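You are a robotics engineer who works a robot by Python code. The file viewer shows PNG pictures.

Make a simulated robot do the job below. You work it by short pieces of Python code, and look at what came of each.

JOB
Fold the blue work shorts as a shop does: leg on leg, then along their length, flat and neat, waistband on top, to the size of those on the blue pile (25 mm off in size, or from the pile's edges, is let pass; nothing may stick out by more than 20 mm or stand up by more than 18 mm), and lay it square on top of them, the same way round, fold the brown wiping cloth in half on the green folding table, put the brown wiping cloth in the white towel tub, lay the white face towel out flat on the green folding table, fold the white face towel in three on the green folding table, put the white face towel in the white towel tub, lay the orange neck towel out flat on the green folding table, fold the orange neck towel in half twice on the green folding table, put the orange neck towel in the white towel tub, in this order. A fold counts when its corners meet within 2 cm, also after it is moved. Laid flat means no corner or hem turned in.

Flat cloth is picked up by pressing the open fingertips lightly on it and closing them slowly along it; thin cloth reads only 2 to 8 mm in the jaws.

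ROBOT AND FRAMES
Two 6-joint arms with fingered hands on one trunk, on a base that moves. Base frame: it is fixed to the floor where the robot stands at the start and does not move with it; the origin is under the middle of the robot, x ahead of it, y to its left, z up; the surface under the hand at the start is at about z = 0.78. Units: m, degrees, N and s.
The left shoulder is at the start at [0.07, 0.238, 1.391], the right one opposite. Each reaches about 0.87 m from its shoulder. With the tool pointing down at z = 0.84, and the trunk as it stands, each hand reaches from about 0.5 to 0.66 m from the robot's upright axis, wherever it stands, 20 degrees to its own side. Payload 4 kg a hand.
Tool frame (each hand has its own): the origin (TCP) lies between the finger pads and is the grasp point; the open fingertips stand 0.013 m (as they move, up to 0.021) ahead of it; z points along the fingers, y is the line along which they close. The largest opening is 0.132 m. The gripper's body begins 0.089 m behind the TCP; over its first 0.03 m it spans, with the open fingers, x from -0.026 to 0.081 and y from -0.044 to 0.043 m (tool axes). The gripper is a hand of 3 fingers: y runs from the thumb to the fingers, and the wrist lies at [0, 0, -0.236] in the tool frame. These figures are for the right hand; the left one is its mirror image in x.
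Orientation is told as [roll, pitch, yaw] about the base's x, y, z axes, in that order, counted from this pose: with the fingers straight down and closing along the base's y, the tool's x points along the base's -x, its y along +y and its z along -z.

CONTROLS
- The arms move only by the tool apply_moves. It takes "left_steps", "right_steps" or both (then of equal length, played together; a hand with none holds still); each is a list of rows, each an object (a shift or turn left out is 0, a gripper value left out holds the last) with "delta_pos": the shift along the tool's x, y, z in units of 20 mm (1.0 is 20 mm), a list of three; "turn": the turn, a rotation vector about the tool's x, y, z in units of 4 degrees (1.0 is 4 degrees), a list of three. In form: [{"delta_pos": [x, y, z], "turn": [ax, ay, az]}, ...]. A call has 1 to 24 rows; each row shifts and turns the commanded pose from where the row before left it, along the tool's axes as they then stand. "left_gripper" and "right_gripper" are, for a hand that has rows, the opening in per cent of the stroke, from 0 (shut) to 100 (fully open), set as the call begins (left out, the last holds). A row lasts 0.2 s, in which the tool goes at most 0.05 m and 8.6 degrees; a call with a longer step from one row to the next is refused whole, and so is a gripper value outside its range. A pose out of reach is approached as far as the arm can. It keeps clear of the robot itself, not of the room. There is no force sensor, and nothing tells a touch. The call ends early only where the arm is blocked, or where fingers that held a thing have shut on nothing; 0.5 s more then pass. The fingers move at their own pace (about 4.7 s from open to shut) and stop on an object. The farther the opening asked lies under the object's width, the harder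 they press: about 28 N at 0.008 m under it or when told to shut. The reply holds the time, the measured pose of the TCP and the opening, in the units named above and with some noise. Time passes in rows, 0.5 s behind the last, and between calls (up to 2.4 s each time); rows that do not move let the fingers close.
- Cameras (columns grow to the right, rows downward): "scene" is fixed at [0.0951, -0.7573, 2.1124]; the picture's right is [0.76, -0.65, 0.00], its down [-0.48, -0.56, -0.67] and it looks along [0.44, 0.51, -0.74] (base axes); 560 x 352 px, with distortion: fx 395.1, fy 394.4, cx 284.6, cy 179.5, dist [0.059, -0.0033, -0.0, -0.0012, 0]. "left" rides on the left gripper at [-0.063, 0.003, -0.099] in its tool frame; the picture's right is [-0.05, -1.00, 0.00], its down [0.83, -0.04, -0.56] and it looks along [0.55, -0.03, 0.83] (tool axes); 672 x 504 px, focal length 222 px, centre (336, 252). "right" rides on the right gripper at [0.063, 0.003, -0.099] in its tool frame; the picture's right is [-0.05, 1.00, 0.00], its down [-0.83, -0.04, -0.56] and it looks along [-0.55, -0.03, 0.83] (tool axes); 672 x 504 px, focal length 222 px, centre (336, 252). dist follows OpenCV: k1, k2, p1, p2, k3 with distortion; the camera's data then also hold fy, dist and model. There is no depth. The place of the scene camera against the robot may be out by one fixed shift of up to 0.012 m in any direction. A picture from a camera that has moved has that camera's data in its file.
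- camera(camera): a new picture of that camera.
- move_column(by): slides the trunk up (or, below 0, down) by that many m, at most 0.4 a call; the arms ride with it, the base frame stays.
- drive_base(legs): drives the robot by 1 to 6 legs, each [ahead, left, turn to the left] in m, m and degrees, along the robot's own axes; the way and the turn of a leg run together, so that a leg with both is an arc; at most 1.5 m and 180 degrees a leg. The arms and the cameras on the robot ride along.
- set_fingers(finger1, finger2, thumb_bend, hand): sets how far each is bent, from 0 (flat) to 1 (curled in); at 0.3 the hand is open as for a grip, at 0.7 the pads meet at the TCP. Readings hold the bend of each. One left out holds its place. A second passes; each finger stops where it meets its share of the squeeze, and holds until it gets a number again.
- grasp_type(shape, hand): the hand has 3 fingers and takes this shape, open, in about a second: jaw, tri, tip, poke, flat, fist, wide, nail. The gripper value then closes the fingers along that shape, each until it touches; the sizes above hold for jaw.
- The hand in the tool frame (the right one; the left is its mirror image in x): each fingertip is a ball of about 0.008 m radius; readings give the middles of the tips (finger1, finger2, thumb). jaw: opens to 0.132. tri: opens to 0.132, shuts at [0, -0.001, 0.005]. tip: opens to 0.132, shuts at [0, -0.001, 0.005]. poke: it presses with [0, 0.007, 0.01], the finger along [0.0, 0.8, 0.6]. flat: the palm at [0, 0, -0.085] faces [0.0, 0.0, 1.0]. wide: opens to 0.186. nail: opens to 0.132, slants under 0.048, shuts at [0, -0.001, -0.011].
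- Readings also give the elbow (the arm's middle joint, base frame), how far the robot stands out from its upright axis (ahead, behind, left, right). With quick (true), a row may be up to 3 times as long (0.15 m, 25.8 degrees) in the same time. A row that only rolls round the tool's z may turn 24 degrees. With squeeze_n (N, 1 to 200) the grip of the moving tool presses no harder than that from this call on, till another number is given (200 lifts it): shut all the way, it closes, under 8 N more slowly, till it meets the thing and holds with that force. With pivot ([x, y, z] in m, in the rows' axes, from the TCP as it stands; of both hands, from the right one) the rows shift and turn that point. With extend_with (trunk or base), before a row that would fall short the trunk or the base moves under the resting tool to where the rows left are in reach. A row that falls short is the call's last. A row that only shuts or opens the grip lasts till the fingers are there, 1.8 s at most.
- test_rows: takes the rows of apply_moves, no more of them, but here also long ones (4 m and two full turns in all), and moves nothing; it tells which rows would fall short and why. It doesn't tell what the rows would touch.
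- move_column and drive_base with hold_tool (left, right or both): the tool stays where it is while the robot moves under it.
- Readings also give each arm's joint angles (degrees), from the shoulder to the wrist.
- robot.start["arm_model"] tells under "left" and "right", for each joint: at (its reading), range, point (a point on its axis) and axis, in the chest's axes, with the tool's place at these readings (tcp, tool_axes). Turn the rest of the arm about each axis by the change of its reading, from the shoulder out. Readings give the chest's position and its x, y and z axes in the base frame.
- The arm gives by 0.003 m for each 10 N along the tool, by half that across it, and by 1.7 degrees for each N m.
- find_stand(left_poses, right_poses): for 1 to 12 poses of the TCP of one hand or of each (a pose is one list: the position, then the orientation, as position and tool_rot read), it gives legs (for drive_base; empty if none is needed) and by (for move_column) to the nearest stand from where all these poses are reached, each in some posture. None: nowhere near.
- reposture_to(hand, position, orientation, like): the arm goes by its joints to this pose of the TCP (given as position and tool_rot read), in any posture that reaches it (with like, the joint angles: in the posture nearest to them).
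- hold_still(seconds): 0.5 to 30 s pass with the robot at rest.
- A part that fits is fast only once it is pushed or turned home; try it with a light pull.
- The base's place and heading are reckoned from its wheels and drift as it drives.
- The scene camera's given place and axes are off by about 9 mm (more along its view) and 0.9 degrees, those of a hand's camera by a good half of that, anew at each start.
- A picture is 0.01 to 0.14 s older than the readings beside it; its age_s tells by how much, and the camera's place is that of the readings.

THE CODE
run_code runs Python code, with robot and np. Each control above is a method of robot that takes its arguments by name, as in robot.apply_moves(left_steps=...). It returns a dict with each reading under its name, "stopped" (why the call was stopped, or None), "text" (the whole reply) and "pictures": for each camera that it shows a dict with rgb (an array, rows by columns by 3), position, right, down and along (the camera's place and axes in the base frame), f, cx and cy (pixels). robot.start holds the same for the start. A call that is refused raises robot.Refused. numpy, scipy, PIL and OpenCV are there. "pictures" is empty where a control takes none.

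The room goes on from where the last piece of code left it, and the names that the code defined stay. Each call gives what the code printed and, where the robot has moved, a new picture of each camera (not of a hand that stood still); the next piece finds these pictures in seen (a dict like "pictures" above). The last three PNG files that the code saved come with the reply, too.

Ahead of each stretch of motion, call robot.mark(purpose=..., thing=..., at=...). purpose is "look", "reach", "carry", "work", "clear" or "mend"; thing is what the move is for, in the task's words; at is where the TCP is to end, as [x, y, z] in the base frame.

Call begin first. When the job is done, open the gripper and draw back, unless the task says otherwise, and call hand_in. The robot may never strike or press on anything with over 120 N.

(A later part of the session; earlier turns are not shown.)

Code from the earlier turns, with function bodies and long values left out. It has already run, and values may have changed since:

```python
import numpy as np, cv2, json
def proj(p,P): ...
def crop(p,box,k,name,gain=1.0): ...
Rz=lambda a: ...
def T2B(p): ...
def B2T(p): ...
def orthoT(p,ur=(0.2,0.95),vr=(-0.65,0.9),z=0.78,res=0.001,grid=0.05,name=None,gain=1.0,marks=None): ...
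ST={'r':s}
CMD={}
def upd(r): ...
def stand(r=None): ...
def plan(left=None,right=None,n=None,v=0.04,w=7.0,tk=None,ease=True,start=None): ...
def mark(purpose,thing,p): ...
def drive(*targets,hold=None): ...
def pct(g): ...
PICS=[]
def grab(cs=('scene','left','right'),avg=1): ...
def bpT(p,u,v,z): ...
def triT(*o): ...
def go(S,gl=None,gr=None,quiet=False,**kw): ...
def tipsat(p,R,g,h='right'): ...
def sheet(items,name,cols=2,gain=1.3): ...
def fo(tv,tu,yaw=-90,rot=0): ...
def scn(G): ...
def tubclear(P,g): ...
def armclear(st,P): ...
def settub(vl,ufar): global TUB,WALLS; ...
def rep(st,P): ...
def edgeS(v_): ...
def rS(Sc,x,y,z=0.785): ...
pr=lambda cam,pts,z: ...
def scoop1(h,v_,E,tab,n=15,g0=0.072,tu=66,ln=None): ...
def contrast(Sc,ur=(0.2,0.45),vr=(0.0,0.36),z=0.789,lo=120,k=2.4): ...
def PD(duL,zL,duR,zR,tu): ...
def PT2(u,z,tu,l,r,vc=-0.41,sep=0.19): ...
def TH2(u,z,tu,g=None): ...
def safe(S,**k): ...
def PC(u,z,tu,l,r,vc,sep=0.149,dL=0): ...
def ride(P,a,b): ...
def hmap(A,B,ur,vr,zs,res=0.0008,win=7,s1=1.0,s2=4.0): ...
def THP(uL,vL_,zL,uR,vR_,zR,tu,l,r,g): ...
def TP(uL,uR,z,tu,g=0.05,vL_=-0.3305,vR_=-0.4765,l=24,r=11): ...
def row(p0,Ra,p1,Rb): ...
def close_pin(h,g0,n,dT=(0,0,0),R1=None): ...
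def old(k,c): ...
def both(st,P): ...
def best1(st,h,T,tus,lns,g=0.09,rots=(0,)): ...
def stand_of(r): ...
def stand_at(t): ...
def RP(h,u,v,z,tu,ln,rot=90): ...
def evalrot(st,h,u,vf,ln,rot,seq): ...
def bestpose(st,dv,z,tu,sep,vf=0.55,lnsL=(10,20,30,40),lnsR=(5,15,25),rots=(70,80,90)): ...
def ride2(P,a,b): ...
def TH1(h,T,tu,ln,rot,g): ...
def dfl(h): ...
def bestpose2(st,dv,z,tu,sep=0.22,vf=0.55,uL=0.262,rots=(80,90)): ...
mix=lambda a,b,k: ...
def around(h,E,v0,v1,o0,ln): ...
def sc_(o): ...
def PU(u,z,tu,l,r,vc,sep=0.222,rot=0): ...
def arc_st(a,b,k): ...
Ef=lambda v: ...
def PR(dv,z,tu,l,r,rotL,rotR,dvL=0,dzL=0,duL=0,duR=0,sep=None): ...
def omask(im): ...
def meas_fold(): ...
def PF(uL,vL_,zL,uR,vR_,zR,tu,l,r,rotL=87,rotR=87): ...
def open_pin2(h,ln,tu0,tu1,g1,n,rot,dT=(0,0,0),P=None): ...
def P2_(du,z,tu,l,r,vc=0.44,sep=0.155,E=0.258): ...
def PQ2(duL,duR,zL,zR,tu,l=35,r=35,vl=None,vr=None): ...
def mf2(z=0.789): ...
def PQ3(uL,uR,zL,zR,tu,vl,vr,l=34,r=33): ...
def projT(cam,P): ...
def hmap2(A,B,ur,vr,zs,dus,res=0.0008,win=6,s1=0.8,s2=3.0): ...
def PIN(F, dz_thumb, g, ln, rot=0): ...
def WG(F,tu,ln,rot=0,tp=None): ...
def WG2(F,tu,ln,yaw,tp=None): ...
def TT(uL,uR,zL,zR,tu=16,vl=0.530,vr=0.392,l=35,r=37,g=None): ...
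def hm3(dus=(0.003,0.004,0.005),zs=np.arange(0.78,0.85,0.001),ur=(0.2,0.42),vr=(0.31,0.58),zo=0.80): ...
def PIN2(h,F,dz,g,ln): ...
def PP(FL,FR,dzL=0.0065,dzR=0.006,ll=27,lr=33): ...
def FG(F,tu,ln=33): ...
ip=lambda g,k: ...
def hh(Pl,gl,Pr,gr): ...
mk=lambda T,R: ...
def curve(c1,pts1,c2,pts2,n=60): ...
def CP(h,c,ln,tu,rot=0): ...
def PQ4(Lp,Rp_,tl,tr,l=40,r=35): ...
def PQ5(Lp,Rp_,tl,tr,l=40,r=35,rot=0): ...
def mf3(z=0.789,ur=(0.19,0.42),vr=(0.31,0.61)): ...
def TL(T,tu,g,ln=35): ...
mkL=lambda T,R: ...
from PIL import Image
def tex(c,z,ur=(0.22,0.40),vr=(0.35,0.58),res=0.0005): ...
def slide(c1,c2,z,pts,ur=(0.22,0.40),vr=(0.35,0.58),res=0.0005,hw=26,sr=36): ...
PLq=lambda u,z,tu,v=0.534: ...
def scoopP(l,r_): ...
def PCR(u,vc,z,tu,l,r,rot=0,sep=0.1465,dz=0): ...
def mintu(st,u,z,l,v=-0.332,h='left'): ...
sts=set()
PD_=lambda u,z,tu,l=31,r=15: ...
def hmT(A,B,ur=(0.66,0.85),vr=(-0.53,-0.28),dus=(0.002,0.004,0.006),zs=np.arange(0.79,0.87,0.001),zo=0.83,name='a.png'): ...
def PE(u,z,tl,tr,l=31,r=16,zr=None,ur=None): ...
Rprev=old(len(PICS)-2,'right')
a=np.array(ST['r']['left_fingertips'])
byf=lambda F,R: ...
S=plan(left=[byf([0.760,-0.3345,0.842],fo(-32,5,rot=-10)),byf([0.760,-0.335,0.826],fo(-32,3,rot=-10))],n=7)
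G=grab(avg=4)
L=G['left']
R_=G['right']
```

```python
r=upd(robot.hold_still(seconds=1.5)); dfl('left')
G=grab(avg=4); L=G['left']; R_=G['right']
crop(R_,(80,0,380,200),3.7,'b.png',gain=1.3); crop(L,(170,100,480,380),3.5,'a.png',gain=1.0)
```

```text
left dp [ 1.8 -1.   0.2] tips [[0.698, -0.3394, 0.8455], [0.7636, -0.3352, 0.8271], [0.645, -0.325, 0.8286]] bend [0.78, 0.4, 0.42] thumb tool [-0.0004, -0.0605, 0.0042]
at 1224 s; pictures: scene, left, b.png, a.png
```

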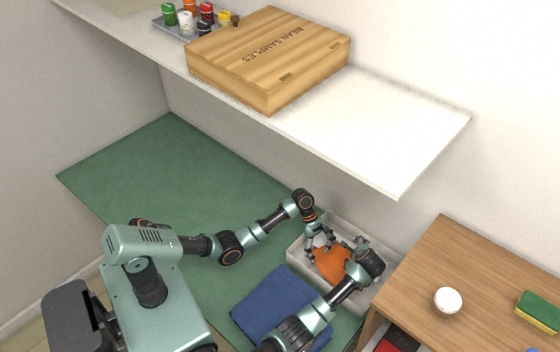

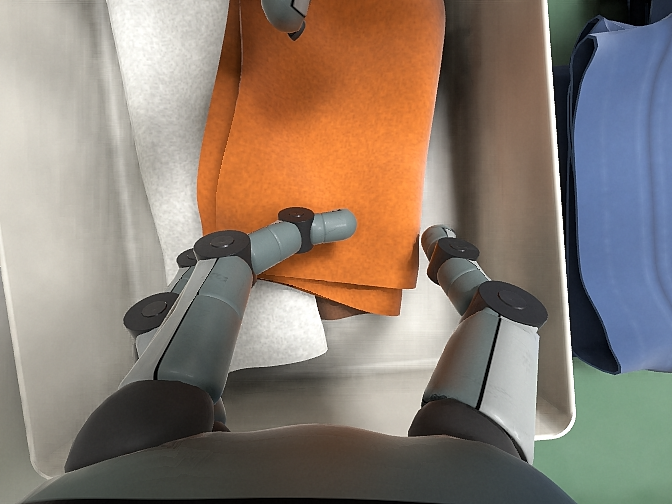

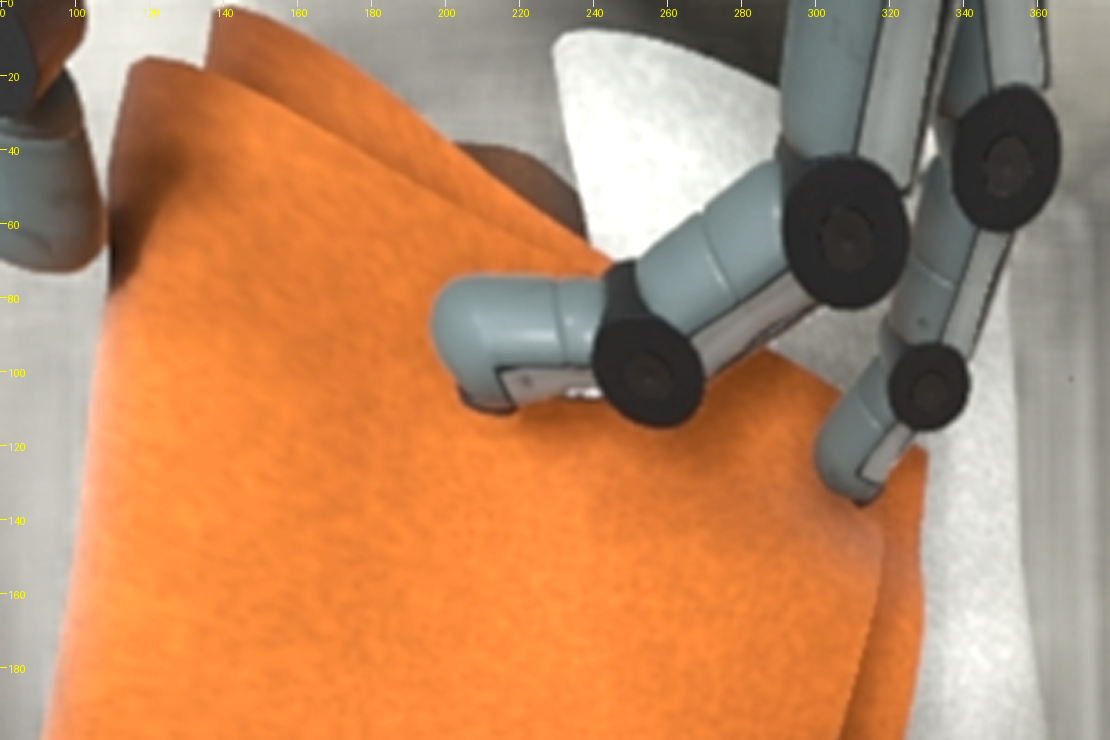

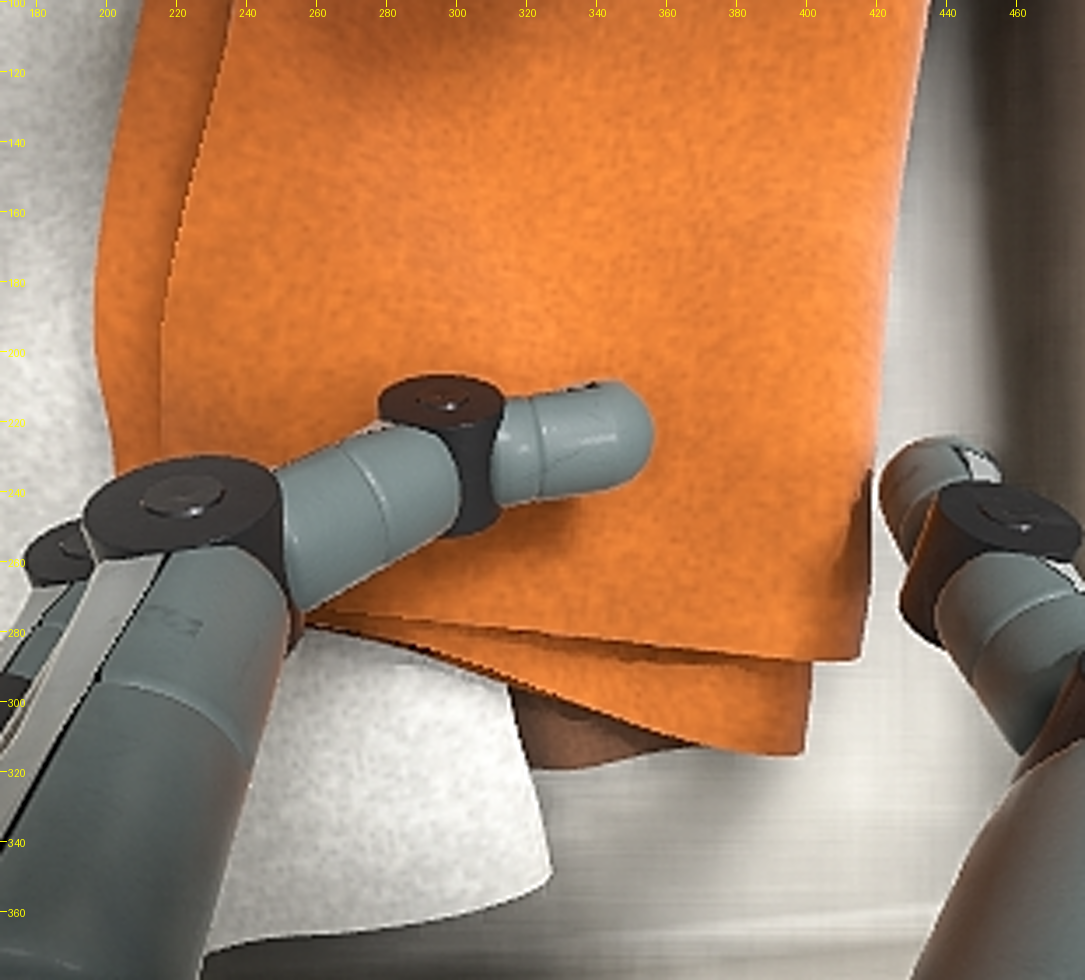

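```python
a=np.array(ST['r']['left_fingertips'])
S1=plan(left=[byf([0.7615,-0.335,0.845],fo(-32,3,rot=-10)),byf([0.762,-0.333,0.872],fo(-32,4,rot=-10))],n=4)
Pv=(np.array([0.765,-0.292,0.895]),fo(-33,16,rot=-10))
S2=plan(left=[Pv],start={'left':S1['left'][-1]},n=9)
safe({'left':S1['left']+S2['left']}); print(min(hh(P,0.1,CMD['right'],0.055) for P in S2['left']),[min(tubclear({'left':P},0.1).values()) for P in S1['left']+S2['left']])
go(S1,quiet=True); go(S2,gl=pct(0.088),squeeze_n=200,quiet=True); dfl('left')
G=grab(avg=6); L=G['left']; R_=G['right']
crop(R_,(280,60,380,160),9,'b.png',gain=1.3); crop(L,(270,160,390,280),8,'a.png',gain=1.0)
```

```text
rows 13 tight: {'left tub': (-0.004, 0), 'arms': (0.05, 2), 'left j5': (10.594, 3)}
every row is in reach
0.051 [0.026, 0.026, 0.031, 0.035, 0.038, 0.043, 0.05, 0.054, 0.05, 0.046, 0.042, 0.04, 0.038]
left dp [ 2.5 -0.8 -0.8] tips [[0.8136, -0.3144, 0.9105], [0.8202, -0.295, 0.8973], [0.7183, -0.2863, 0.8769]] bend [0.44, 0.44, 0.45] thumb tool [-0.0001, -0.0525, 0.0038]
at 1227 s; pictures: scene, left, b.png, a.png
```

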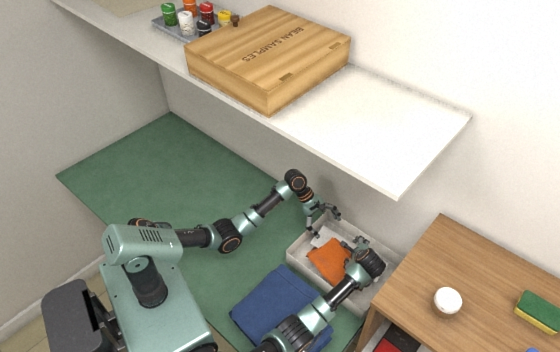

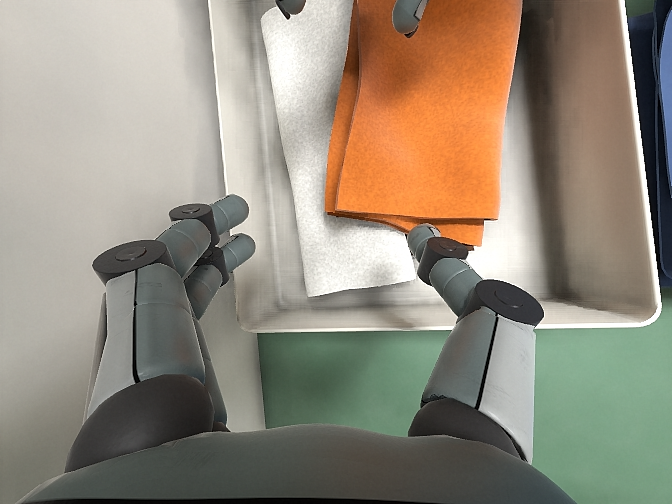

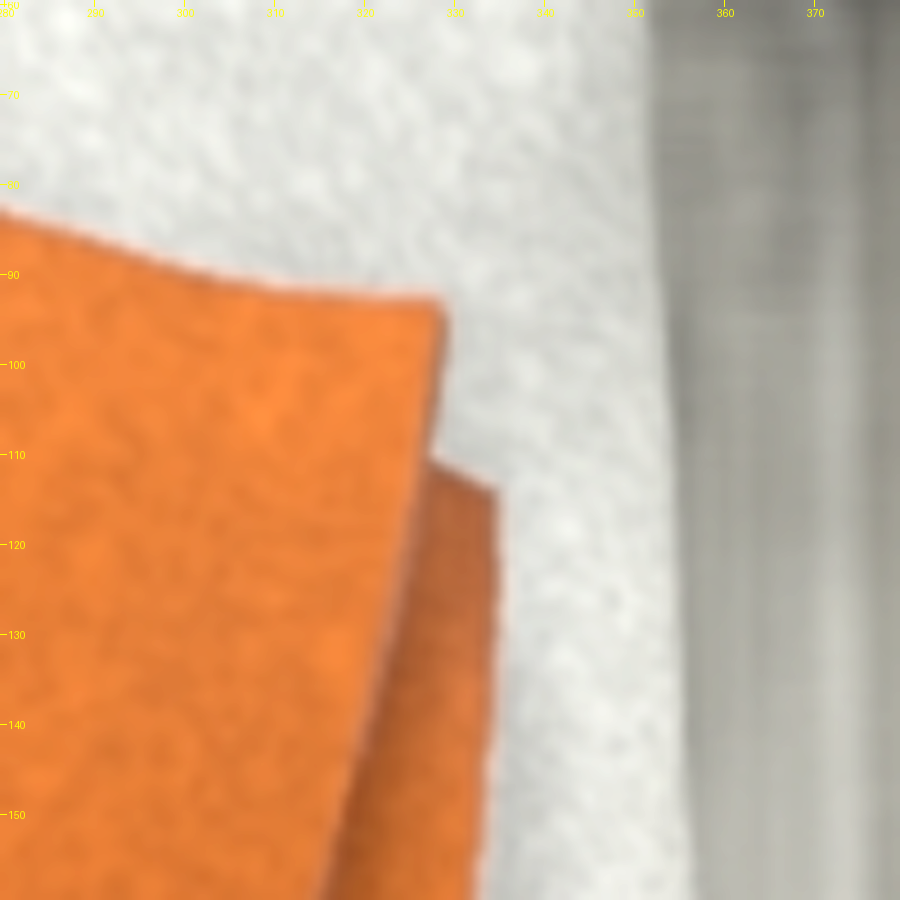

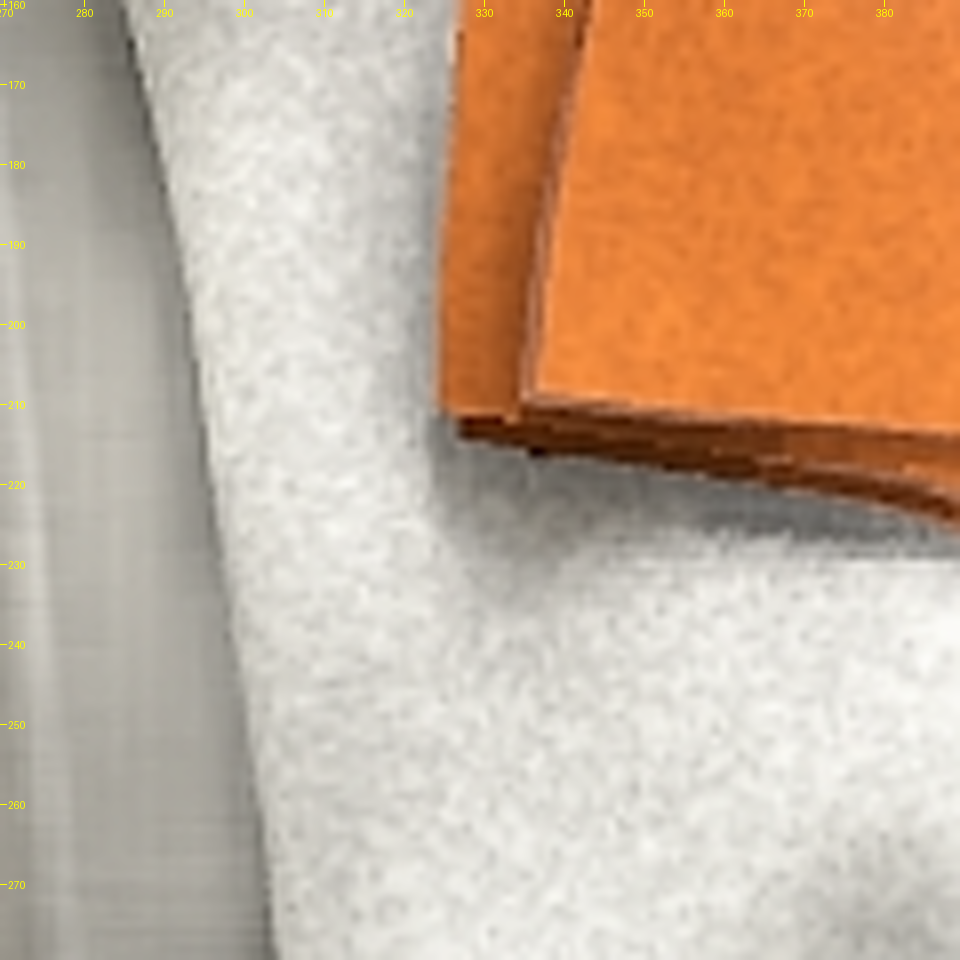

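```python
G=grab(avg=12); L=G['left']; R_=G['right']
im=L['rgb'][195:235,315:385].astype(np.float32)/255; im=(np.clip(im*1.3,0,1)**0.55*255).astype(np.uint8)
Image.fromarray(im).resize((70*18,40*18),Image.NEAREST).save('a.png')
D_=triT((L,334.7,210.5),(R_,329,93)); C_=triT((L,324.3,211),(R_,335,114)); print('D',D_,'C',C_,'C-D',(C_[0]-D_[0]).round(4),np.linalg.norm((C_[0]-D_[0])[:2]).round(4))
for z in(0.815,0.82,0.825): print(z,'B',bpT(L,326.7,214.2,z).round(4),'A?',bpT(L,335.5,216.3,z-0.006).round(4),'C',bpT(L,324.3,211,z+0.006).round(4),'D',bpT(L,334.7,210.5,z+0.017).round(4))
print(B2T(np.array(L['position'])).round(3))
```

```text
D (array([ 0.7737, -0.3175,  0.8397]), array([0.0026, 0.0026])) C (array([ 0.7869, -0.3222,  0.8243]), array([0.0021, 0.0021])) C-D [ 0.0132 -0.0047 -0.0154] 0.014
0.815 B [ 0.7897 -0.3219  0.815 ] A? [ 0.7832 -0.3198  0.809 ] C [ 0.7899 -0.3238  0.821 ] D [ 0.778  -0.3203  0.832 ]
0.82 B [ 0.7884 -0.3209  0.82  ] A? [ 0.782  -0.3189  0.814 ] C [ 0.7885 -0.3227  0.826 ] D [ 0.7768 -0.3192  0.837 ]
0.825 B [ 0.787  -0.3198  0.825 ] A? [ 0.7809 -0.3179  0.819 ] C [ 0.7871 -0.3216  0.831 ] D [ 0.7757 -0.3181  0.842 ]
[ 0.737 -0.282  1.009]
at 1227 s; pictures: a.png
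```

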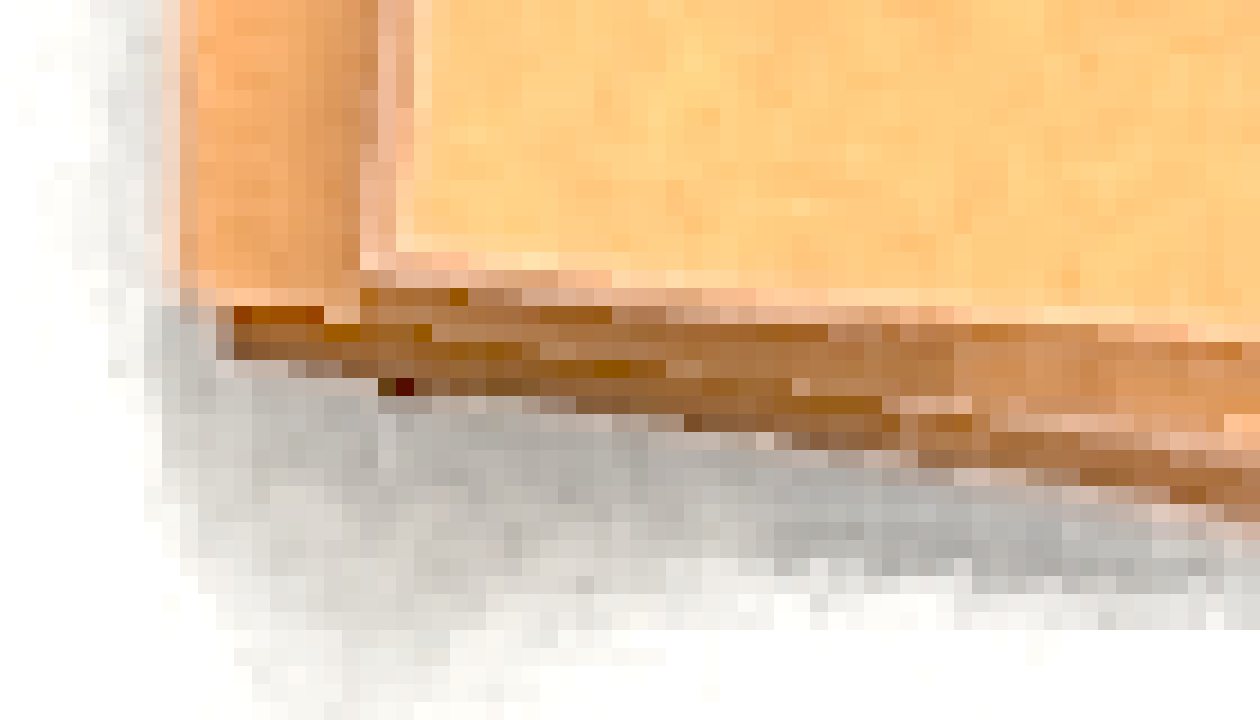

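```python
crop(R_,(180,240,400,400),5,'a.png',gain=1.5); crop(Rprev,(230,100,420,250),5.5,'b.png',gain=1.5)
a_=orthoT(L,(0.59,0.86),(-0.56,-0.24),z=0.822,res=0.0005,grid=0.02); b_=orthoT(R_,(0.59,0.86),(-0.56,-0.24),z=0.822,res=0.0005,grid=0.02); sheet([a_,b_],'c.png',gain=1.15)
print(B2T(np.array(R_['position'])).round(3),B2T(np.array(Rprev['position'])).round(3))
```

```text
[ 0.684 -0.415  0.987] [ 0.672 -0.458  0.968]
at 1227 s; pictures: a.png, b.png, c.png
```

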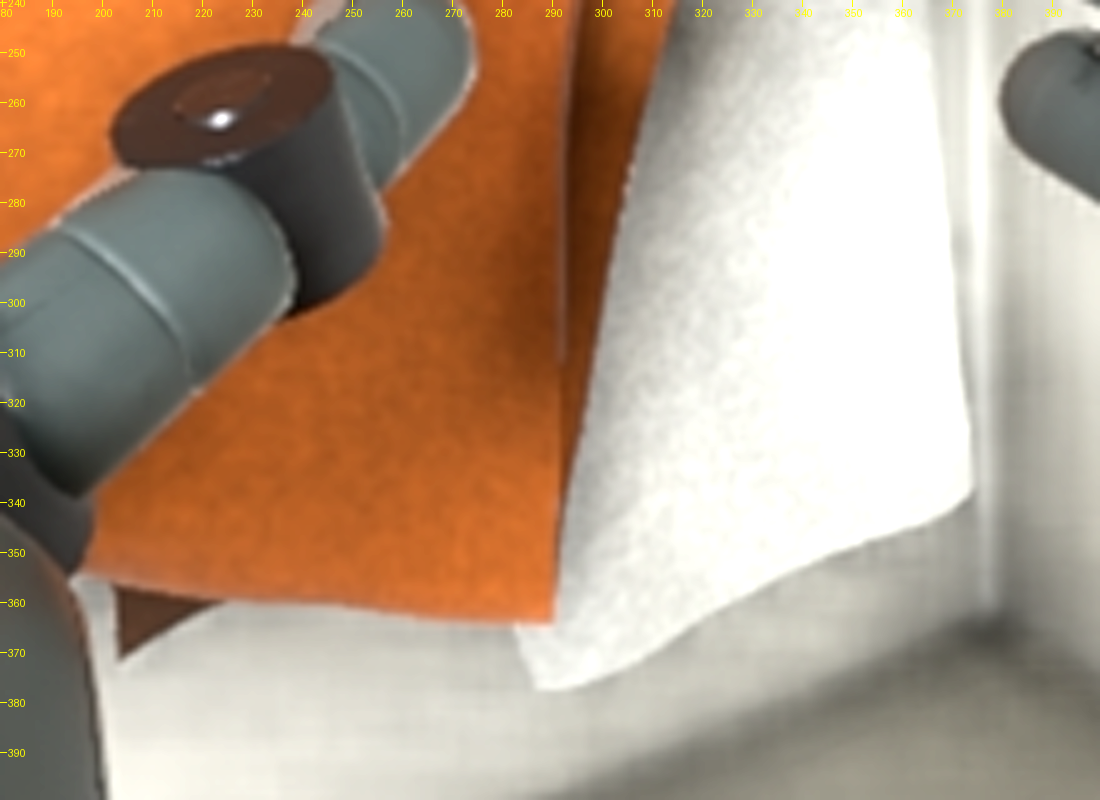

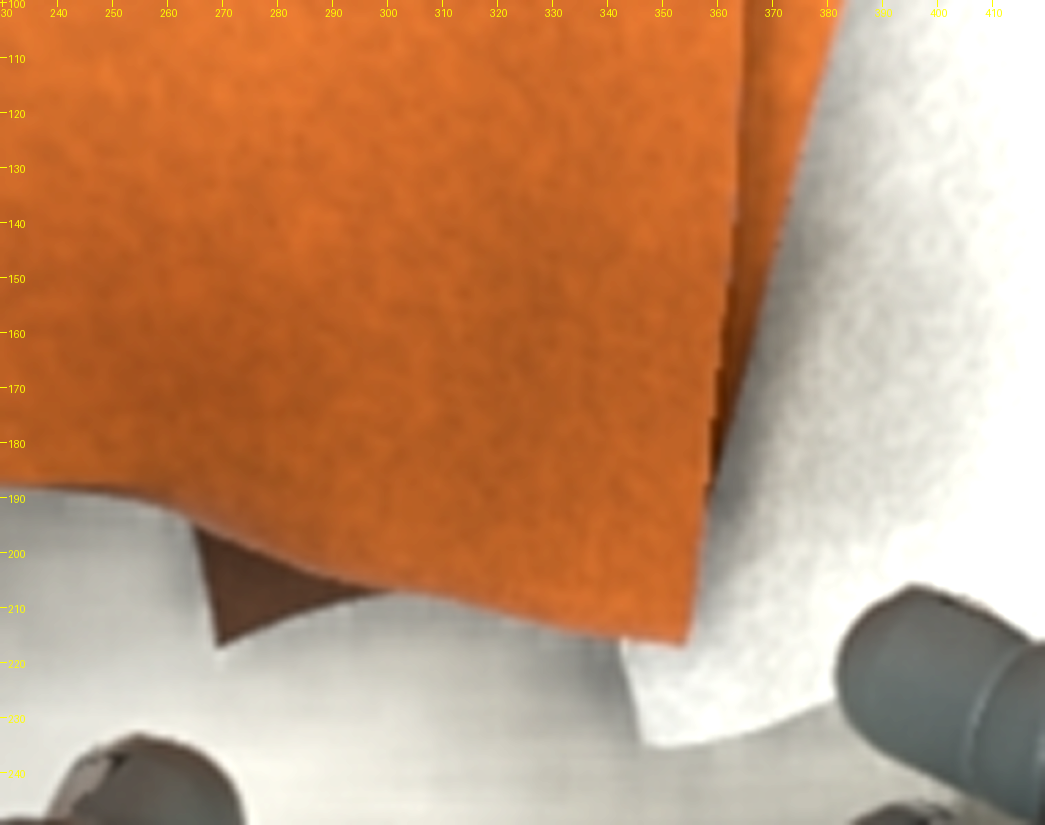

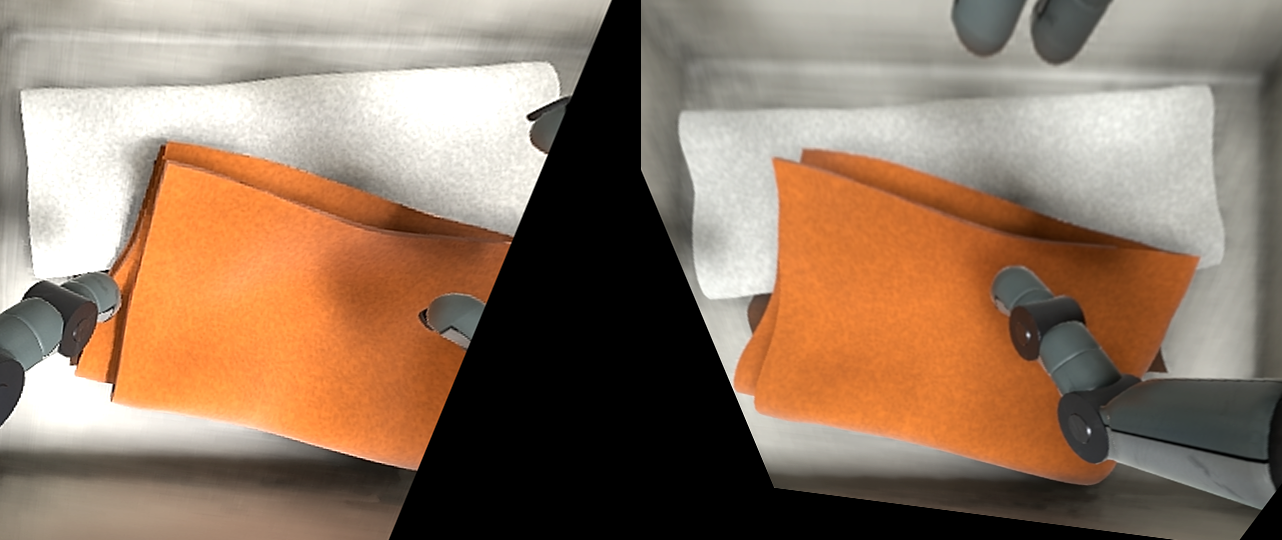

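```python
print('brown near-right',pr(R_,[(203,371)],0.793),'before',pr(Rprev,[(269,217)],0.793))
Pl=(np.array([0.755,-0.195,0.935]),fo(-36,18,rot=-10)); Pr=(np.array([0.705,-0.485,0.975]),fo(9,30))
S=plan(left=[(np.array([0.762,-0.25,0.92]),fo(-34,17,rot=-10)),Pl],right=[(np.array([0.728,-0.445,0.935]),fo(20,31)),Pr],v=0.022); safe(S)
mark('clear','orange neck towel',Pr[0])
go(S,gl=pct(0.11),gr=pct(0.11),quiet=True)
G=grab(avg=10); L=G['left']; R_=G['right']
x,y=np.ravel(proj(L,T2B([0.785,-0.321,0.82]))); print(x,y); x=int(x); y=int(y)
im=L['rgb'][y-25:y+25,x-25:x+55].astype(np.float32)/255; im=(np.clip(im*1.2,0,1)**0.65*255).astype(np.uint8)
Image.fromarray(im).resize((80*14,50*14),Image.BICUBIC).save('a.png'); print('crop origin',x-25,y-25)
crop(G['scene'],(285,205,405,315),9,'c.png')
```

```text
brown near-right [[0.672, -0.518]] before [[0.675, -0.515]]
rows 7 tight: {'right j2': (5.264, 5), 'right cab': (0.009, 0), 'right tub': (0.046, 0)}
every row is in reach
322.89541389295096 140.60271751884517
crop origin 297 115
at 1229 s; pictures: scene, right, left, a.png, c.png
```

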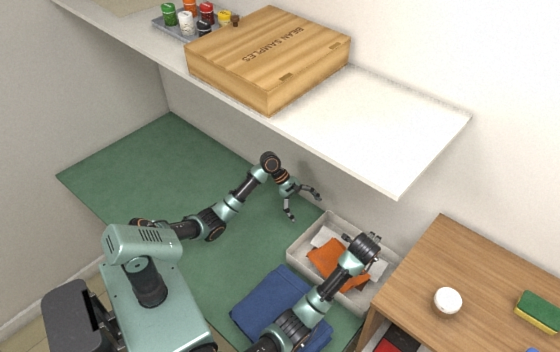

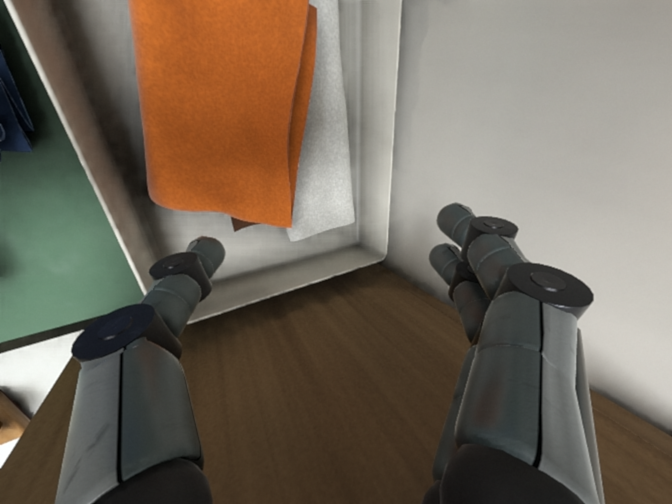

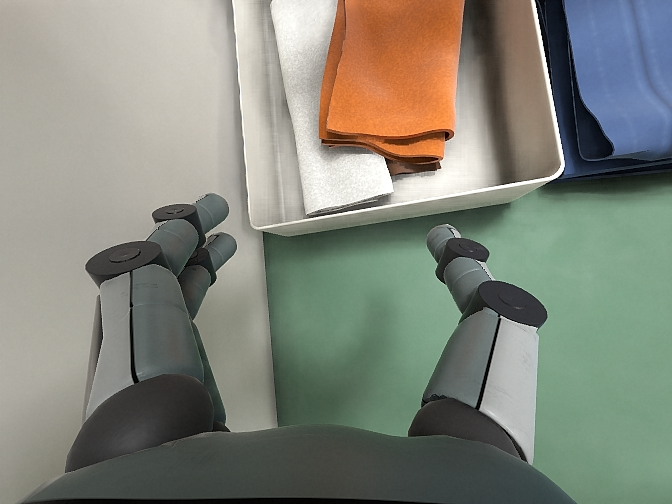

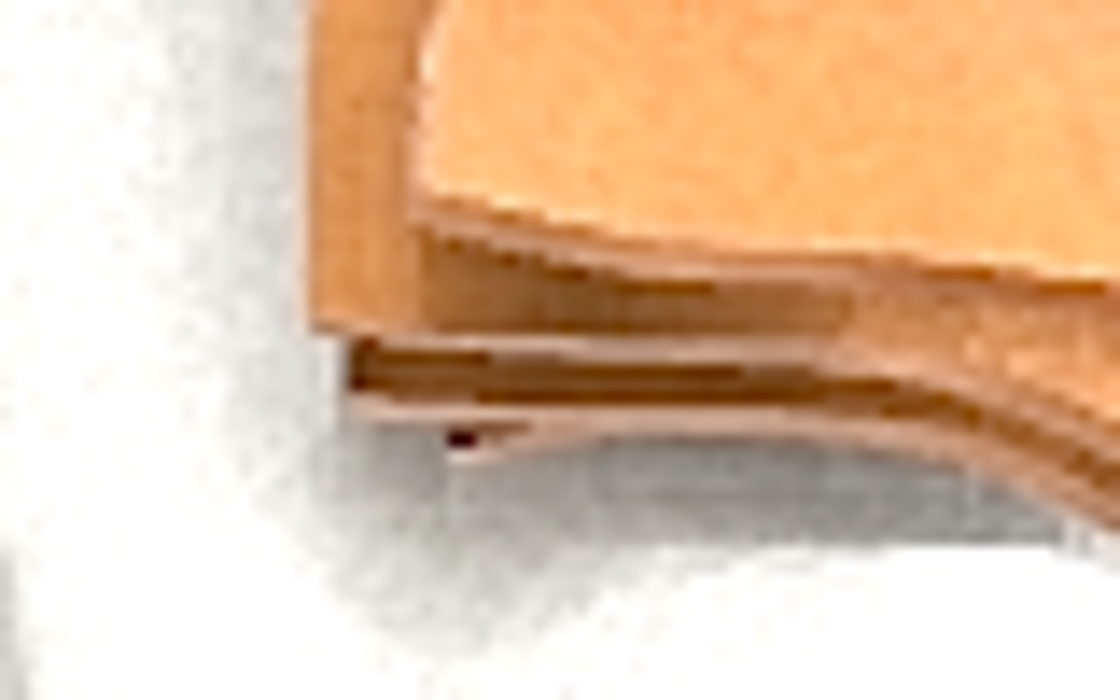

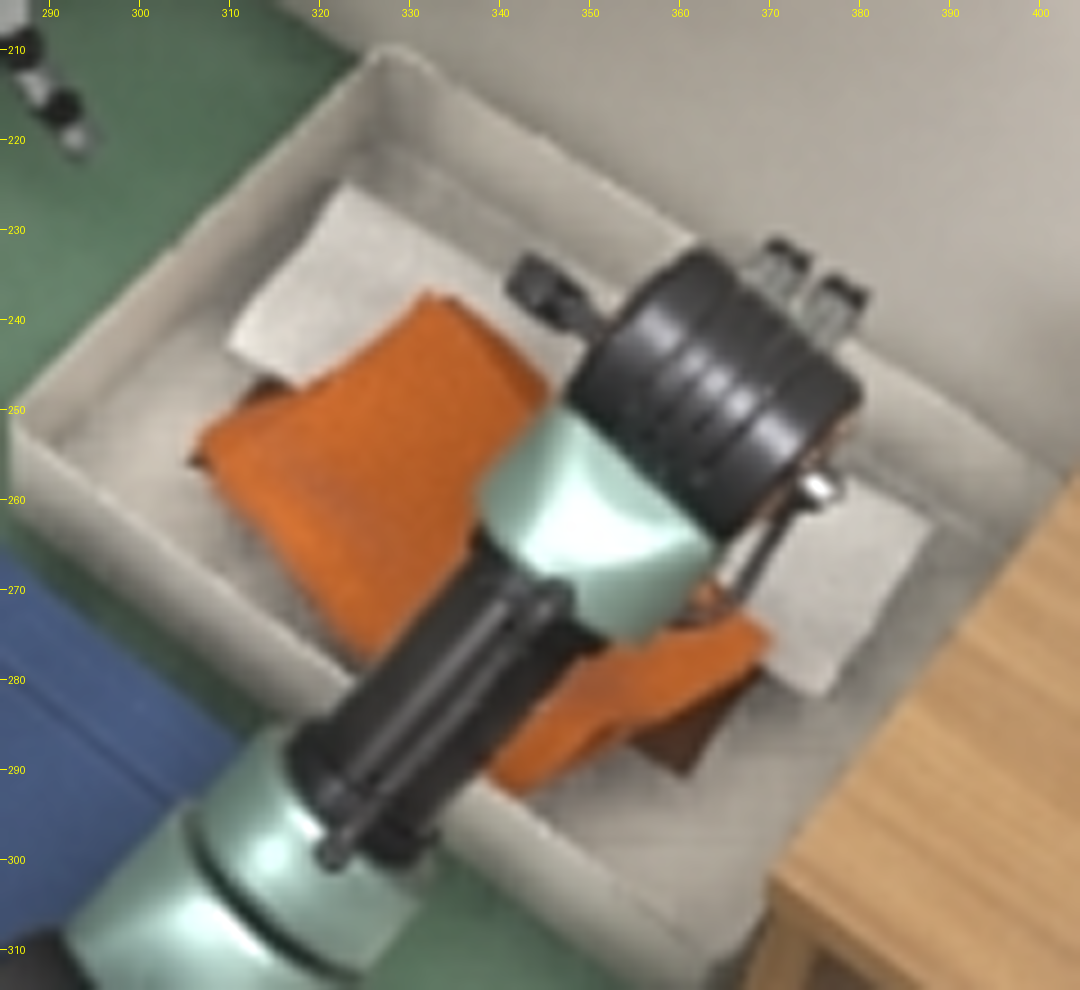

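```python
n=len(PICS); L0,R0_=old(n-2,'left'),old(n-2,'right')
cs={'A':((335.8,216.3),(329,147)),'B':((326.7,214.2),(321.8,144)),'C':((324.3,211),(319,138.7)),'D':((334.7,210.5),(326.3,130.5))}
X={k:triT((L0,*a_),(L,*b_))[0] for k,(a_,b_) in cs.items()}; print(X)
import itertools; print({p+q:round(float(np.linalg.norm((X[p]-X[q])[:2]))*1000,1) for p,q in itertools.combinations('ABCD',2)})
hmT(R0_,R_,ur=(0.60,0.82),vr=(-0.55,-0.30),dus=(-0.001,0,0.001),zs=np.arange(0.79,0.86,0.001),zo=0.82)
```

```text
{'A': array([ 0.7831, -0.3204,  0.8056]), 'B': array([ 0.7897, -0.3225,  0.8122]), 'C': array([ 0.7894, -0.3238,  0.8212]), 'D': array([ 0.7758, -0.3189,  0.8383])}
{'AB': 6.9, 'AC': 7.2, 'AD': 7.5, 'BC': 1.3, 'BD': 14.4, 'CD': 14.5}
-0.001 0.213
0 0.332
0.001 0.323
v\u     620  630  640  650  660  670  680  690  700  710  720  730  740  750  760  770  780  790  800
-0.330    .    .    .    .    .  802  798  794  793  795  796  797  807  810  814  821  819  816    .
-0.350    .    .  806  810  810  803  802  797  794  795  794  807  798  806  840  818  819  814    .
-0.370    .  795  804  813  818  819  816  819  823  812  808  817  859  853  831  811  820    .    .
-0.390    .  806  818  818  817  816  818  819  824  830  839  853  850  833  832  819    .    .    .
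-0.410    .  822  822  820  818  818  818  820  821  826  829  844  842  822  832    .    .    .    .
-0.430  820  823  822  821  819  818    .    .    .    .    .  833  817  791    .    .    .    .    .
-0.450    .  824    .    .    .    .    .    .    .    .  821  824    .  811  807    .    .    .    .
-0.470    .    .    .    .    .    .    .  821  820  823  822  852    .    .    .    .    .    .    .
-0.490    .    .    .    .    .    .  820  821  822  822  823  824  820  798    .    .    .    .    .
-0.510    .    .    .    .    .    .    .    .  818  822  824  824  801  790    .    .    .    .    .
-0.530    .    .    .    .    .    .    .    .    .    .    .    .    .    .    .    .    .    .    .
at 1229 s; pictures: a.png
```

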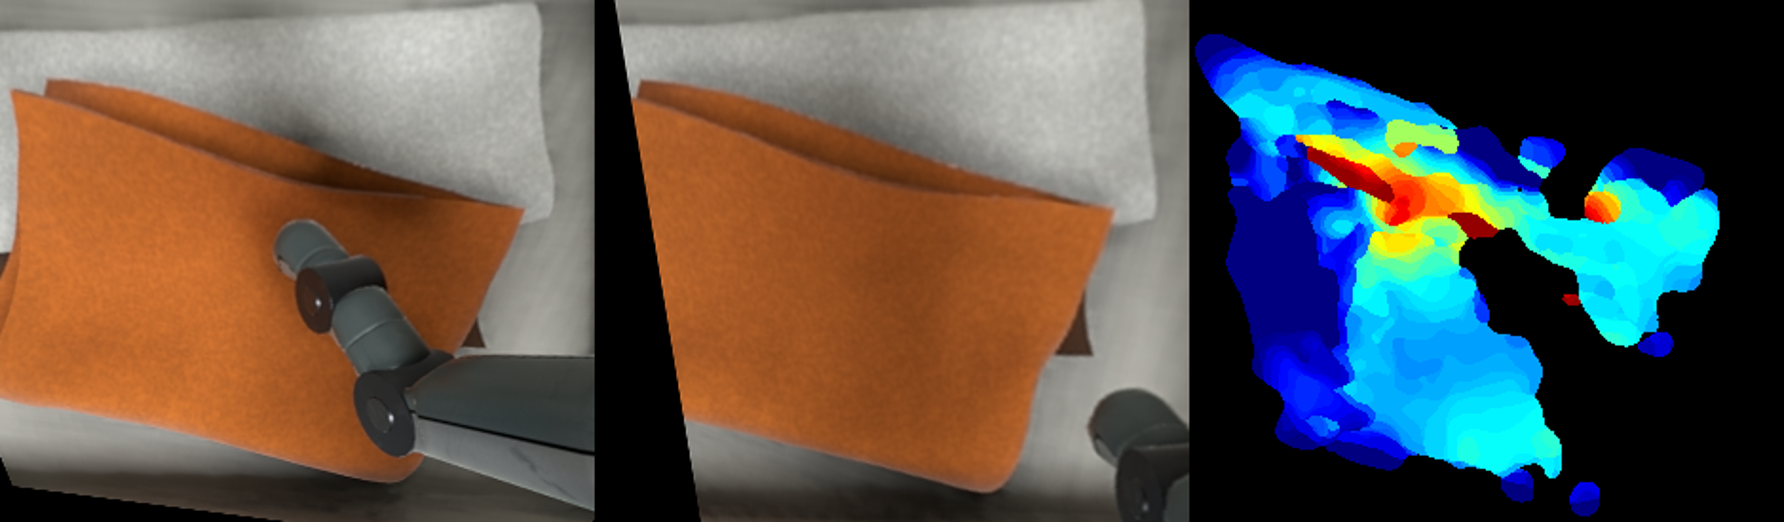

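```python
st=stand(); best=[]
for (pl,pr_) in [((0.56,-0.06,1.06),(0.50,-0.47,1.10)),((0.58,-0.08,1.05),(0.55,-0.48,1.08)),((0.60,-0.10,1.05),(0.58,-0.48,1.08))]:
  for tu in(30,45):
    P={'left':(np.array(pl),fo(-12,tu,rot=-12)),'right':(np.array(pr_),fo(2,tu,rot=-4))}
    print(pl,pr_,tu,rep(st,P),armclear(st,P),both(st,P))
Sc=scn(G)
for nm,Xp in (('top corner',[0.735,-0.519,0.821]),('white near right',[0.740,-0.545,0.798]),('brown near right',[0.672,-0.518,0.793]),('D',[0.7737,-0.3175,0.84])): print(nm,np.ravel(proj(Sc,T2B(Xp))).round(1))
```

```text
(0.56, -0.06, 1.06) (0.5, -0.47, 1.1) 30 l:[30, 70, 140, 82, -98, 55] m3 r:[50, -29, 123, -30, -141, -26] m-26 ('pile', 0.085) (-26.3, 'rpile', 0.085)
(0.56, -0.06, 1.06) (0.5, -0.47, 1.1) 45 l:X r:[40, -39, 135, -34, -126, -34] m-22 None None
(0.58, -0.08, 1.05) (0.55, -0.48, 1.08) 30 l:[35, 46, 137, 67, -118, 48] m-2 r:[50, -24, 114, -19, -133, -17] m-18 ('pile', 0.074) (-18.5, 'rpile', 0.074)
(0.58, -0.08, 1.05) (0.55, -0.48, 1.08) 45 l:X r:[39, -30, 126, -21, -120, -24] m-14 None None
(0.6, -0.1, 1.05) (0.58, -0.48, 1.08) 30 l:[38, 31, 133, 54, -127, 40] m-12 r:[52, -23, 107, -16, -129, -14] m-14 ('pile', 0.082) (-14.4, 'rpile', 0.082)
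(0.6, -0.1, 1.05) (0.58, -0.48, 1.08) 45 l:[25, 47, 144, 52, -103, 45] m0 r:[41, -28, 120, -18, -116, -20] m-12 ('pile', 0.047) (-12.2, 'rpile', 0.047)
top corner [359.8 271.6]
white near right [365.6 278. ]
brown near right [349.  287.1]
D [322.4 232.5]
at 1229 s; pictures: none, as the robot has not moved
```

```python
print(sorted([s_ for s_ in sts if -0.3<s_[1]<0.25],key=lambda s_:s_[0])[:6])
st0=stand(); cur={h:CMD[h] for h in CMD}; f_=Rz(st0[2])[:2,0]
for d in(0,0.08,0.16,0.24):
    st=st0.copy(); st[:2]-=d*f_; P=ride2(cur,st0,st); print(d,st.round(3),armclear(st,P),min(tubclear(P,0.11).values()),[tipsat(*P[h],0.11)[2].round(3).tolist() for h in P])
```

```text
[(np.float64(-0.52), np.float64(0.14), 0), (np.float64(-0.41), np.float64(0.13), 0), (np.float64(-0.4), np.float64(-0.28), -3), (np.float64(-0.39), np.float64(0.21), 0), (np.float64(-0.39), np.float64(0.13), 0), (np.float64(-0.36), np.float64(0.22), 0)]
0 [  0.063  -0.204 -18.1     1.161] ('cab', 0.026) 0.075 [[0.696, -0.187, 0.912], [0.652, -0.484, 0.94]]
0.08 [ -0.013  -0.179 -18.1     1.161] ('cab', 0.049) 0.091 [[0.62, -0.162, 0.912], [0.576, -0.46, 0.94]]
0.16 [ -0.089  -0.155 -18.1     1.161] ('cab', 0.078) 0.123 [[0.544, -0.137, 0.912], [0.5, -0.435, 0.94]]
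0.24 [ -0.165  -0.13  -18.1     1.161] ('table', 0.112) 0.14 [[0.468, -0.112, 0.912], [0.424, -0.41, 0.94]]
at 1229 s; pictures: none, as the robot has not moved
```

```python
st=st0.copy(); st[:2]-=0.30*f_; P=ride2(cur,st0,st); print(armclear(st,P))
mark('clear','orange neck towel',P['right'][0])
r=drive(st[:3])
G=grab(avg=16); L=G['left']; R_=G['right']
crop(G['scene'],(285,205,405,315),9,'c.png'); crop(G['scene'],(215,250,365,352),7,'b.png',gain=1.3)
Image.fromarray(np.clip(R_['rgb']*1.3,0,255).astype(np.uint8)).resize((1344,1008),Image.BICUBIC).save('r.png')
```

```text
('table', 0.126)
legs [[-0.3, 0.0, 0.0]] took 2.6
left at [ 0.4814 -0.1135  0.9334] off cmd mm [0. 0. 0.] gap 0.1066 bend [0.37, 0.37, 0.38] q [43.7, 16.5, 0.0, 81.3, 49.6, -101.7, 13.4]
right at [ 0.4261 -0.402   0.9749] off cmd mm [0. 0. 0.] gap 0.1101 bend [0.37, 0.37, 0.37] q [52.7, -13.5, 0.0, 77.6, 5.5, -102.6, -9.0]
stand [ -0.212  -0.114 -18.7     1.161] clock 1231.5 stopped None
at 1232 s; pictures: scene, right, left, c.png, b.png, r.png
```

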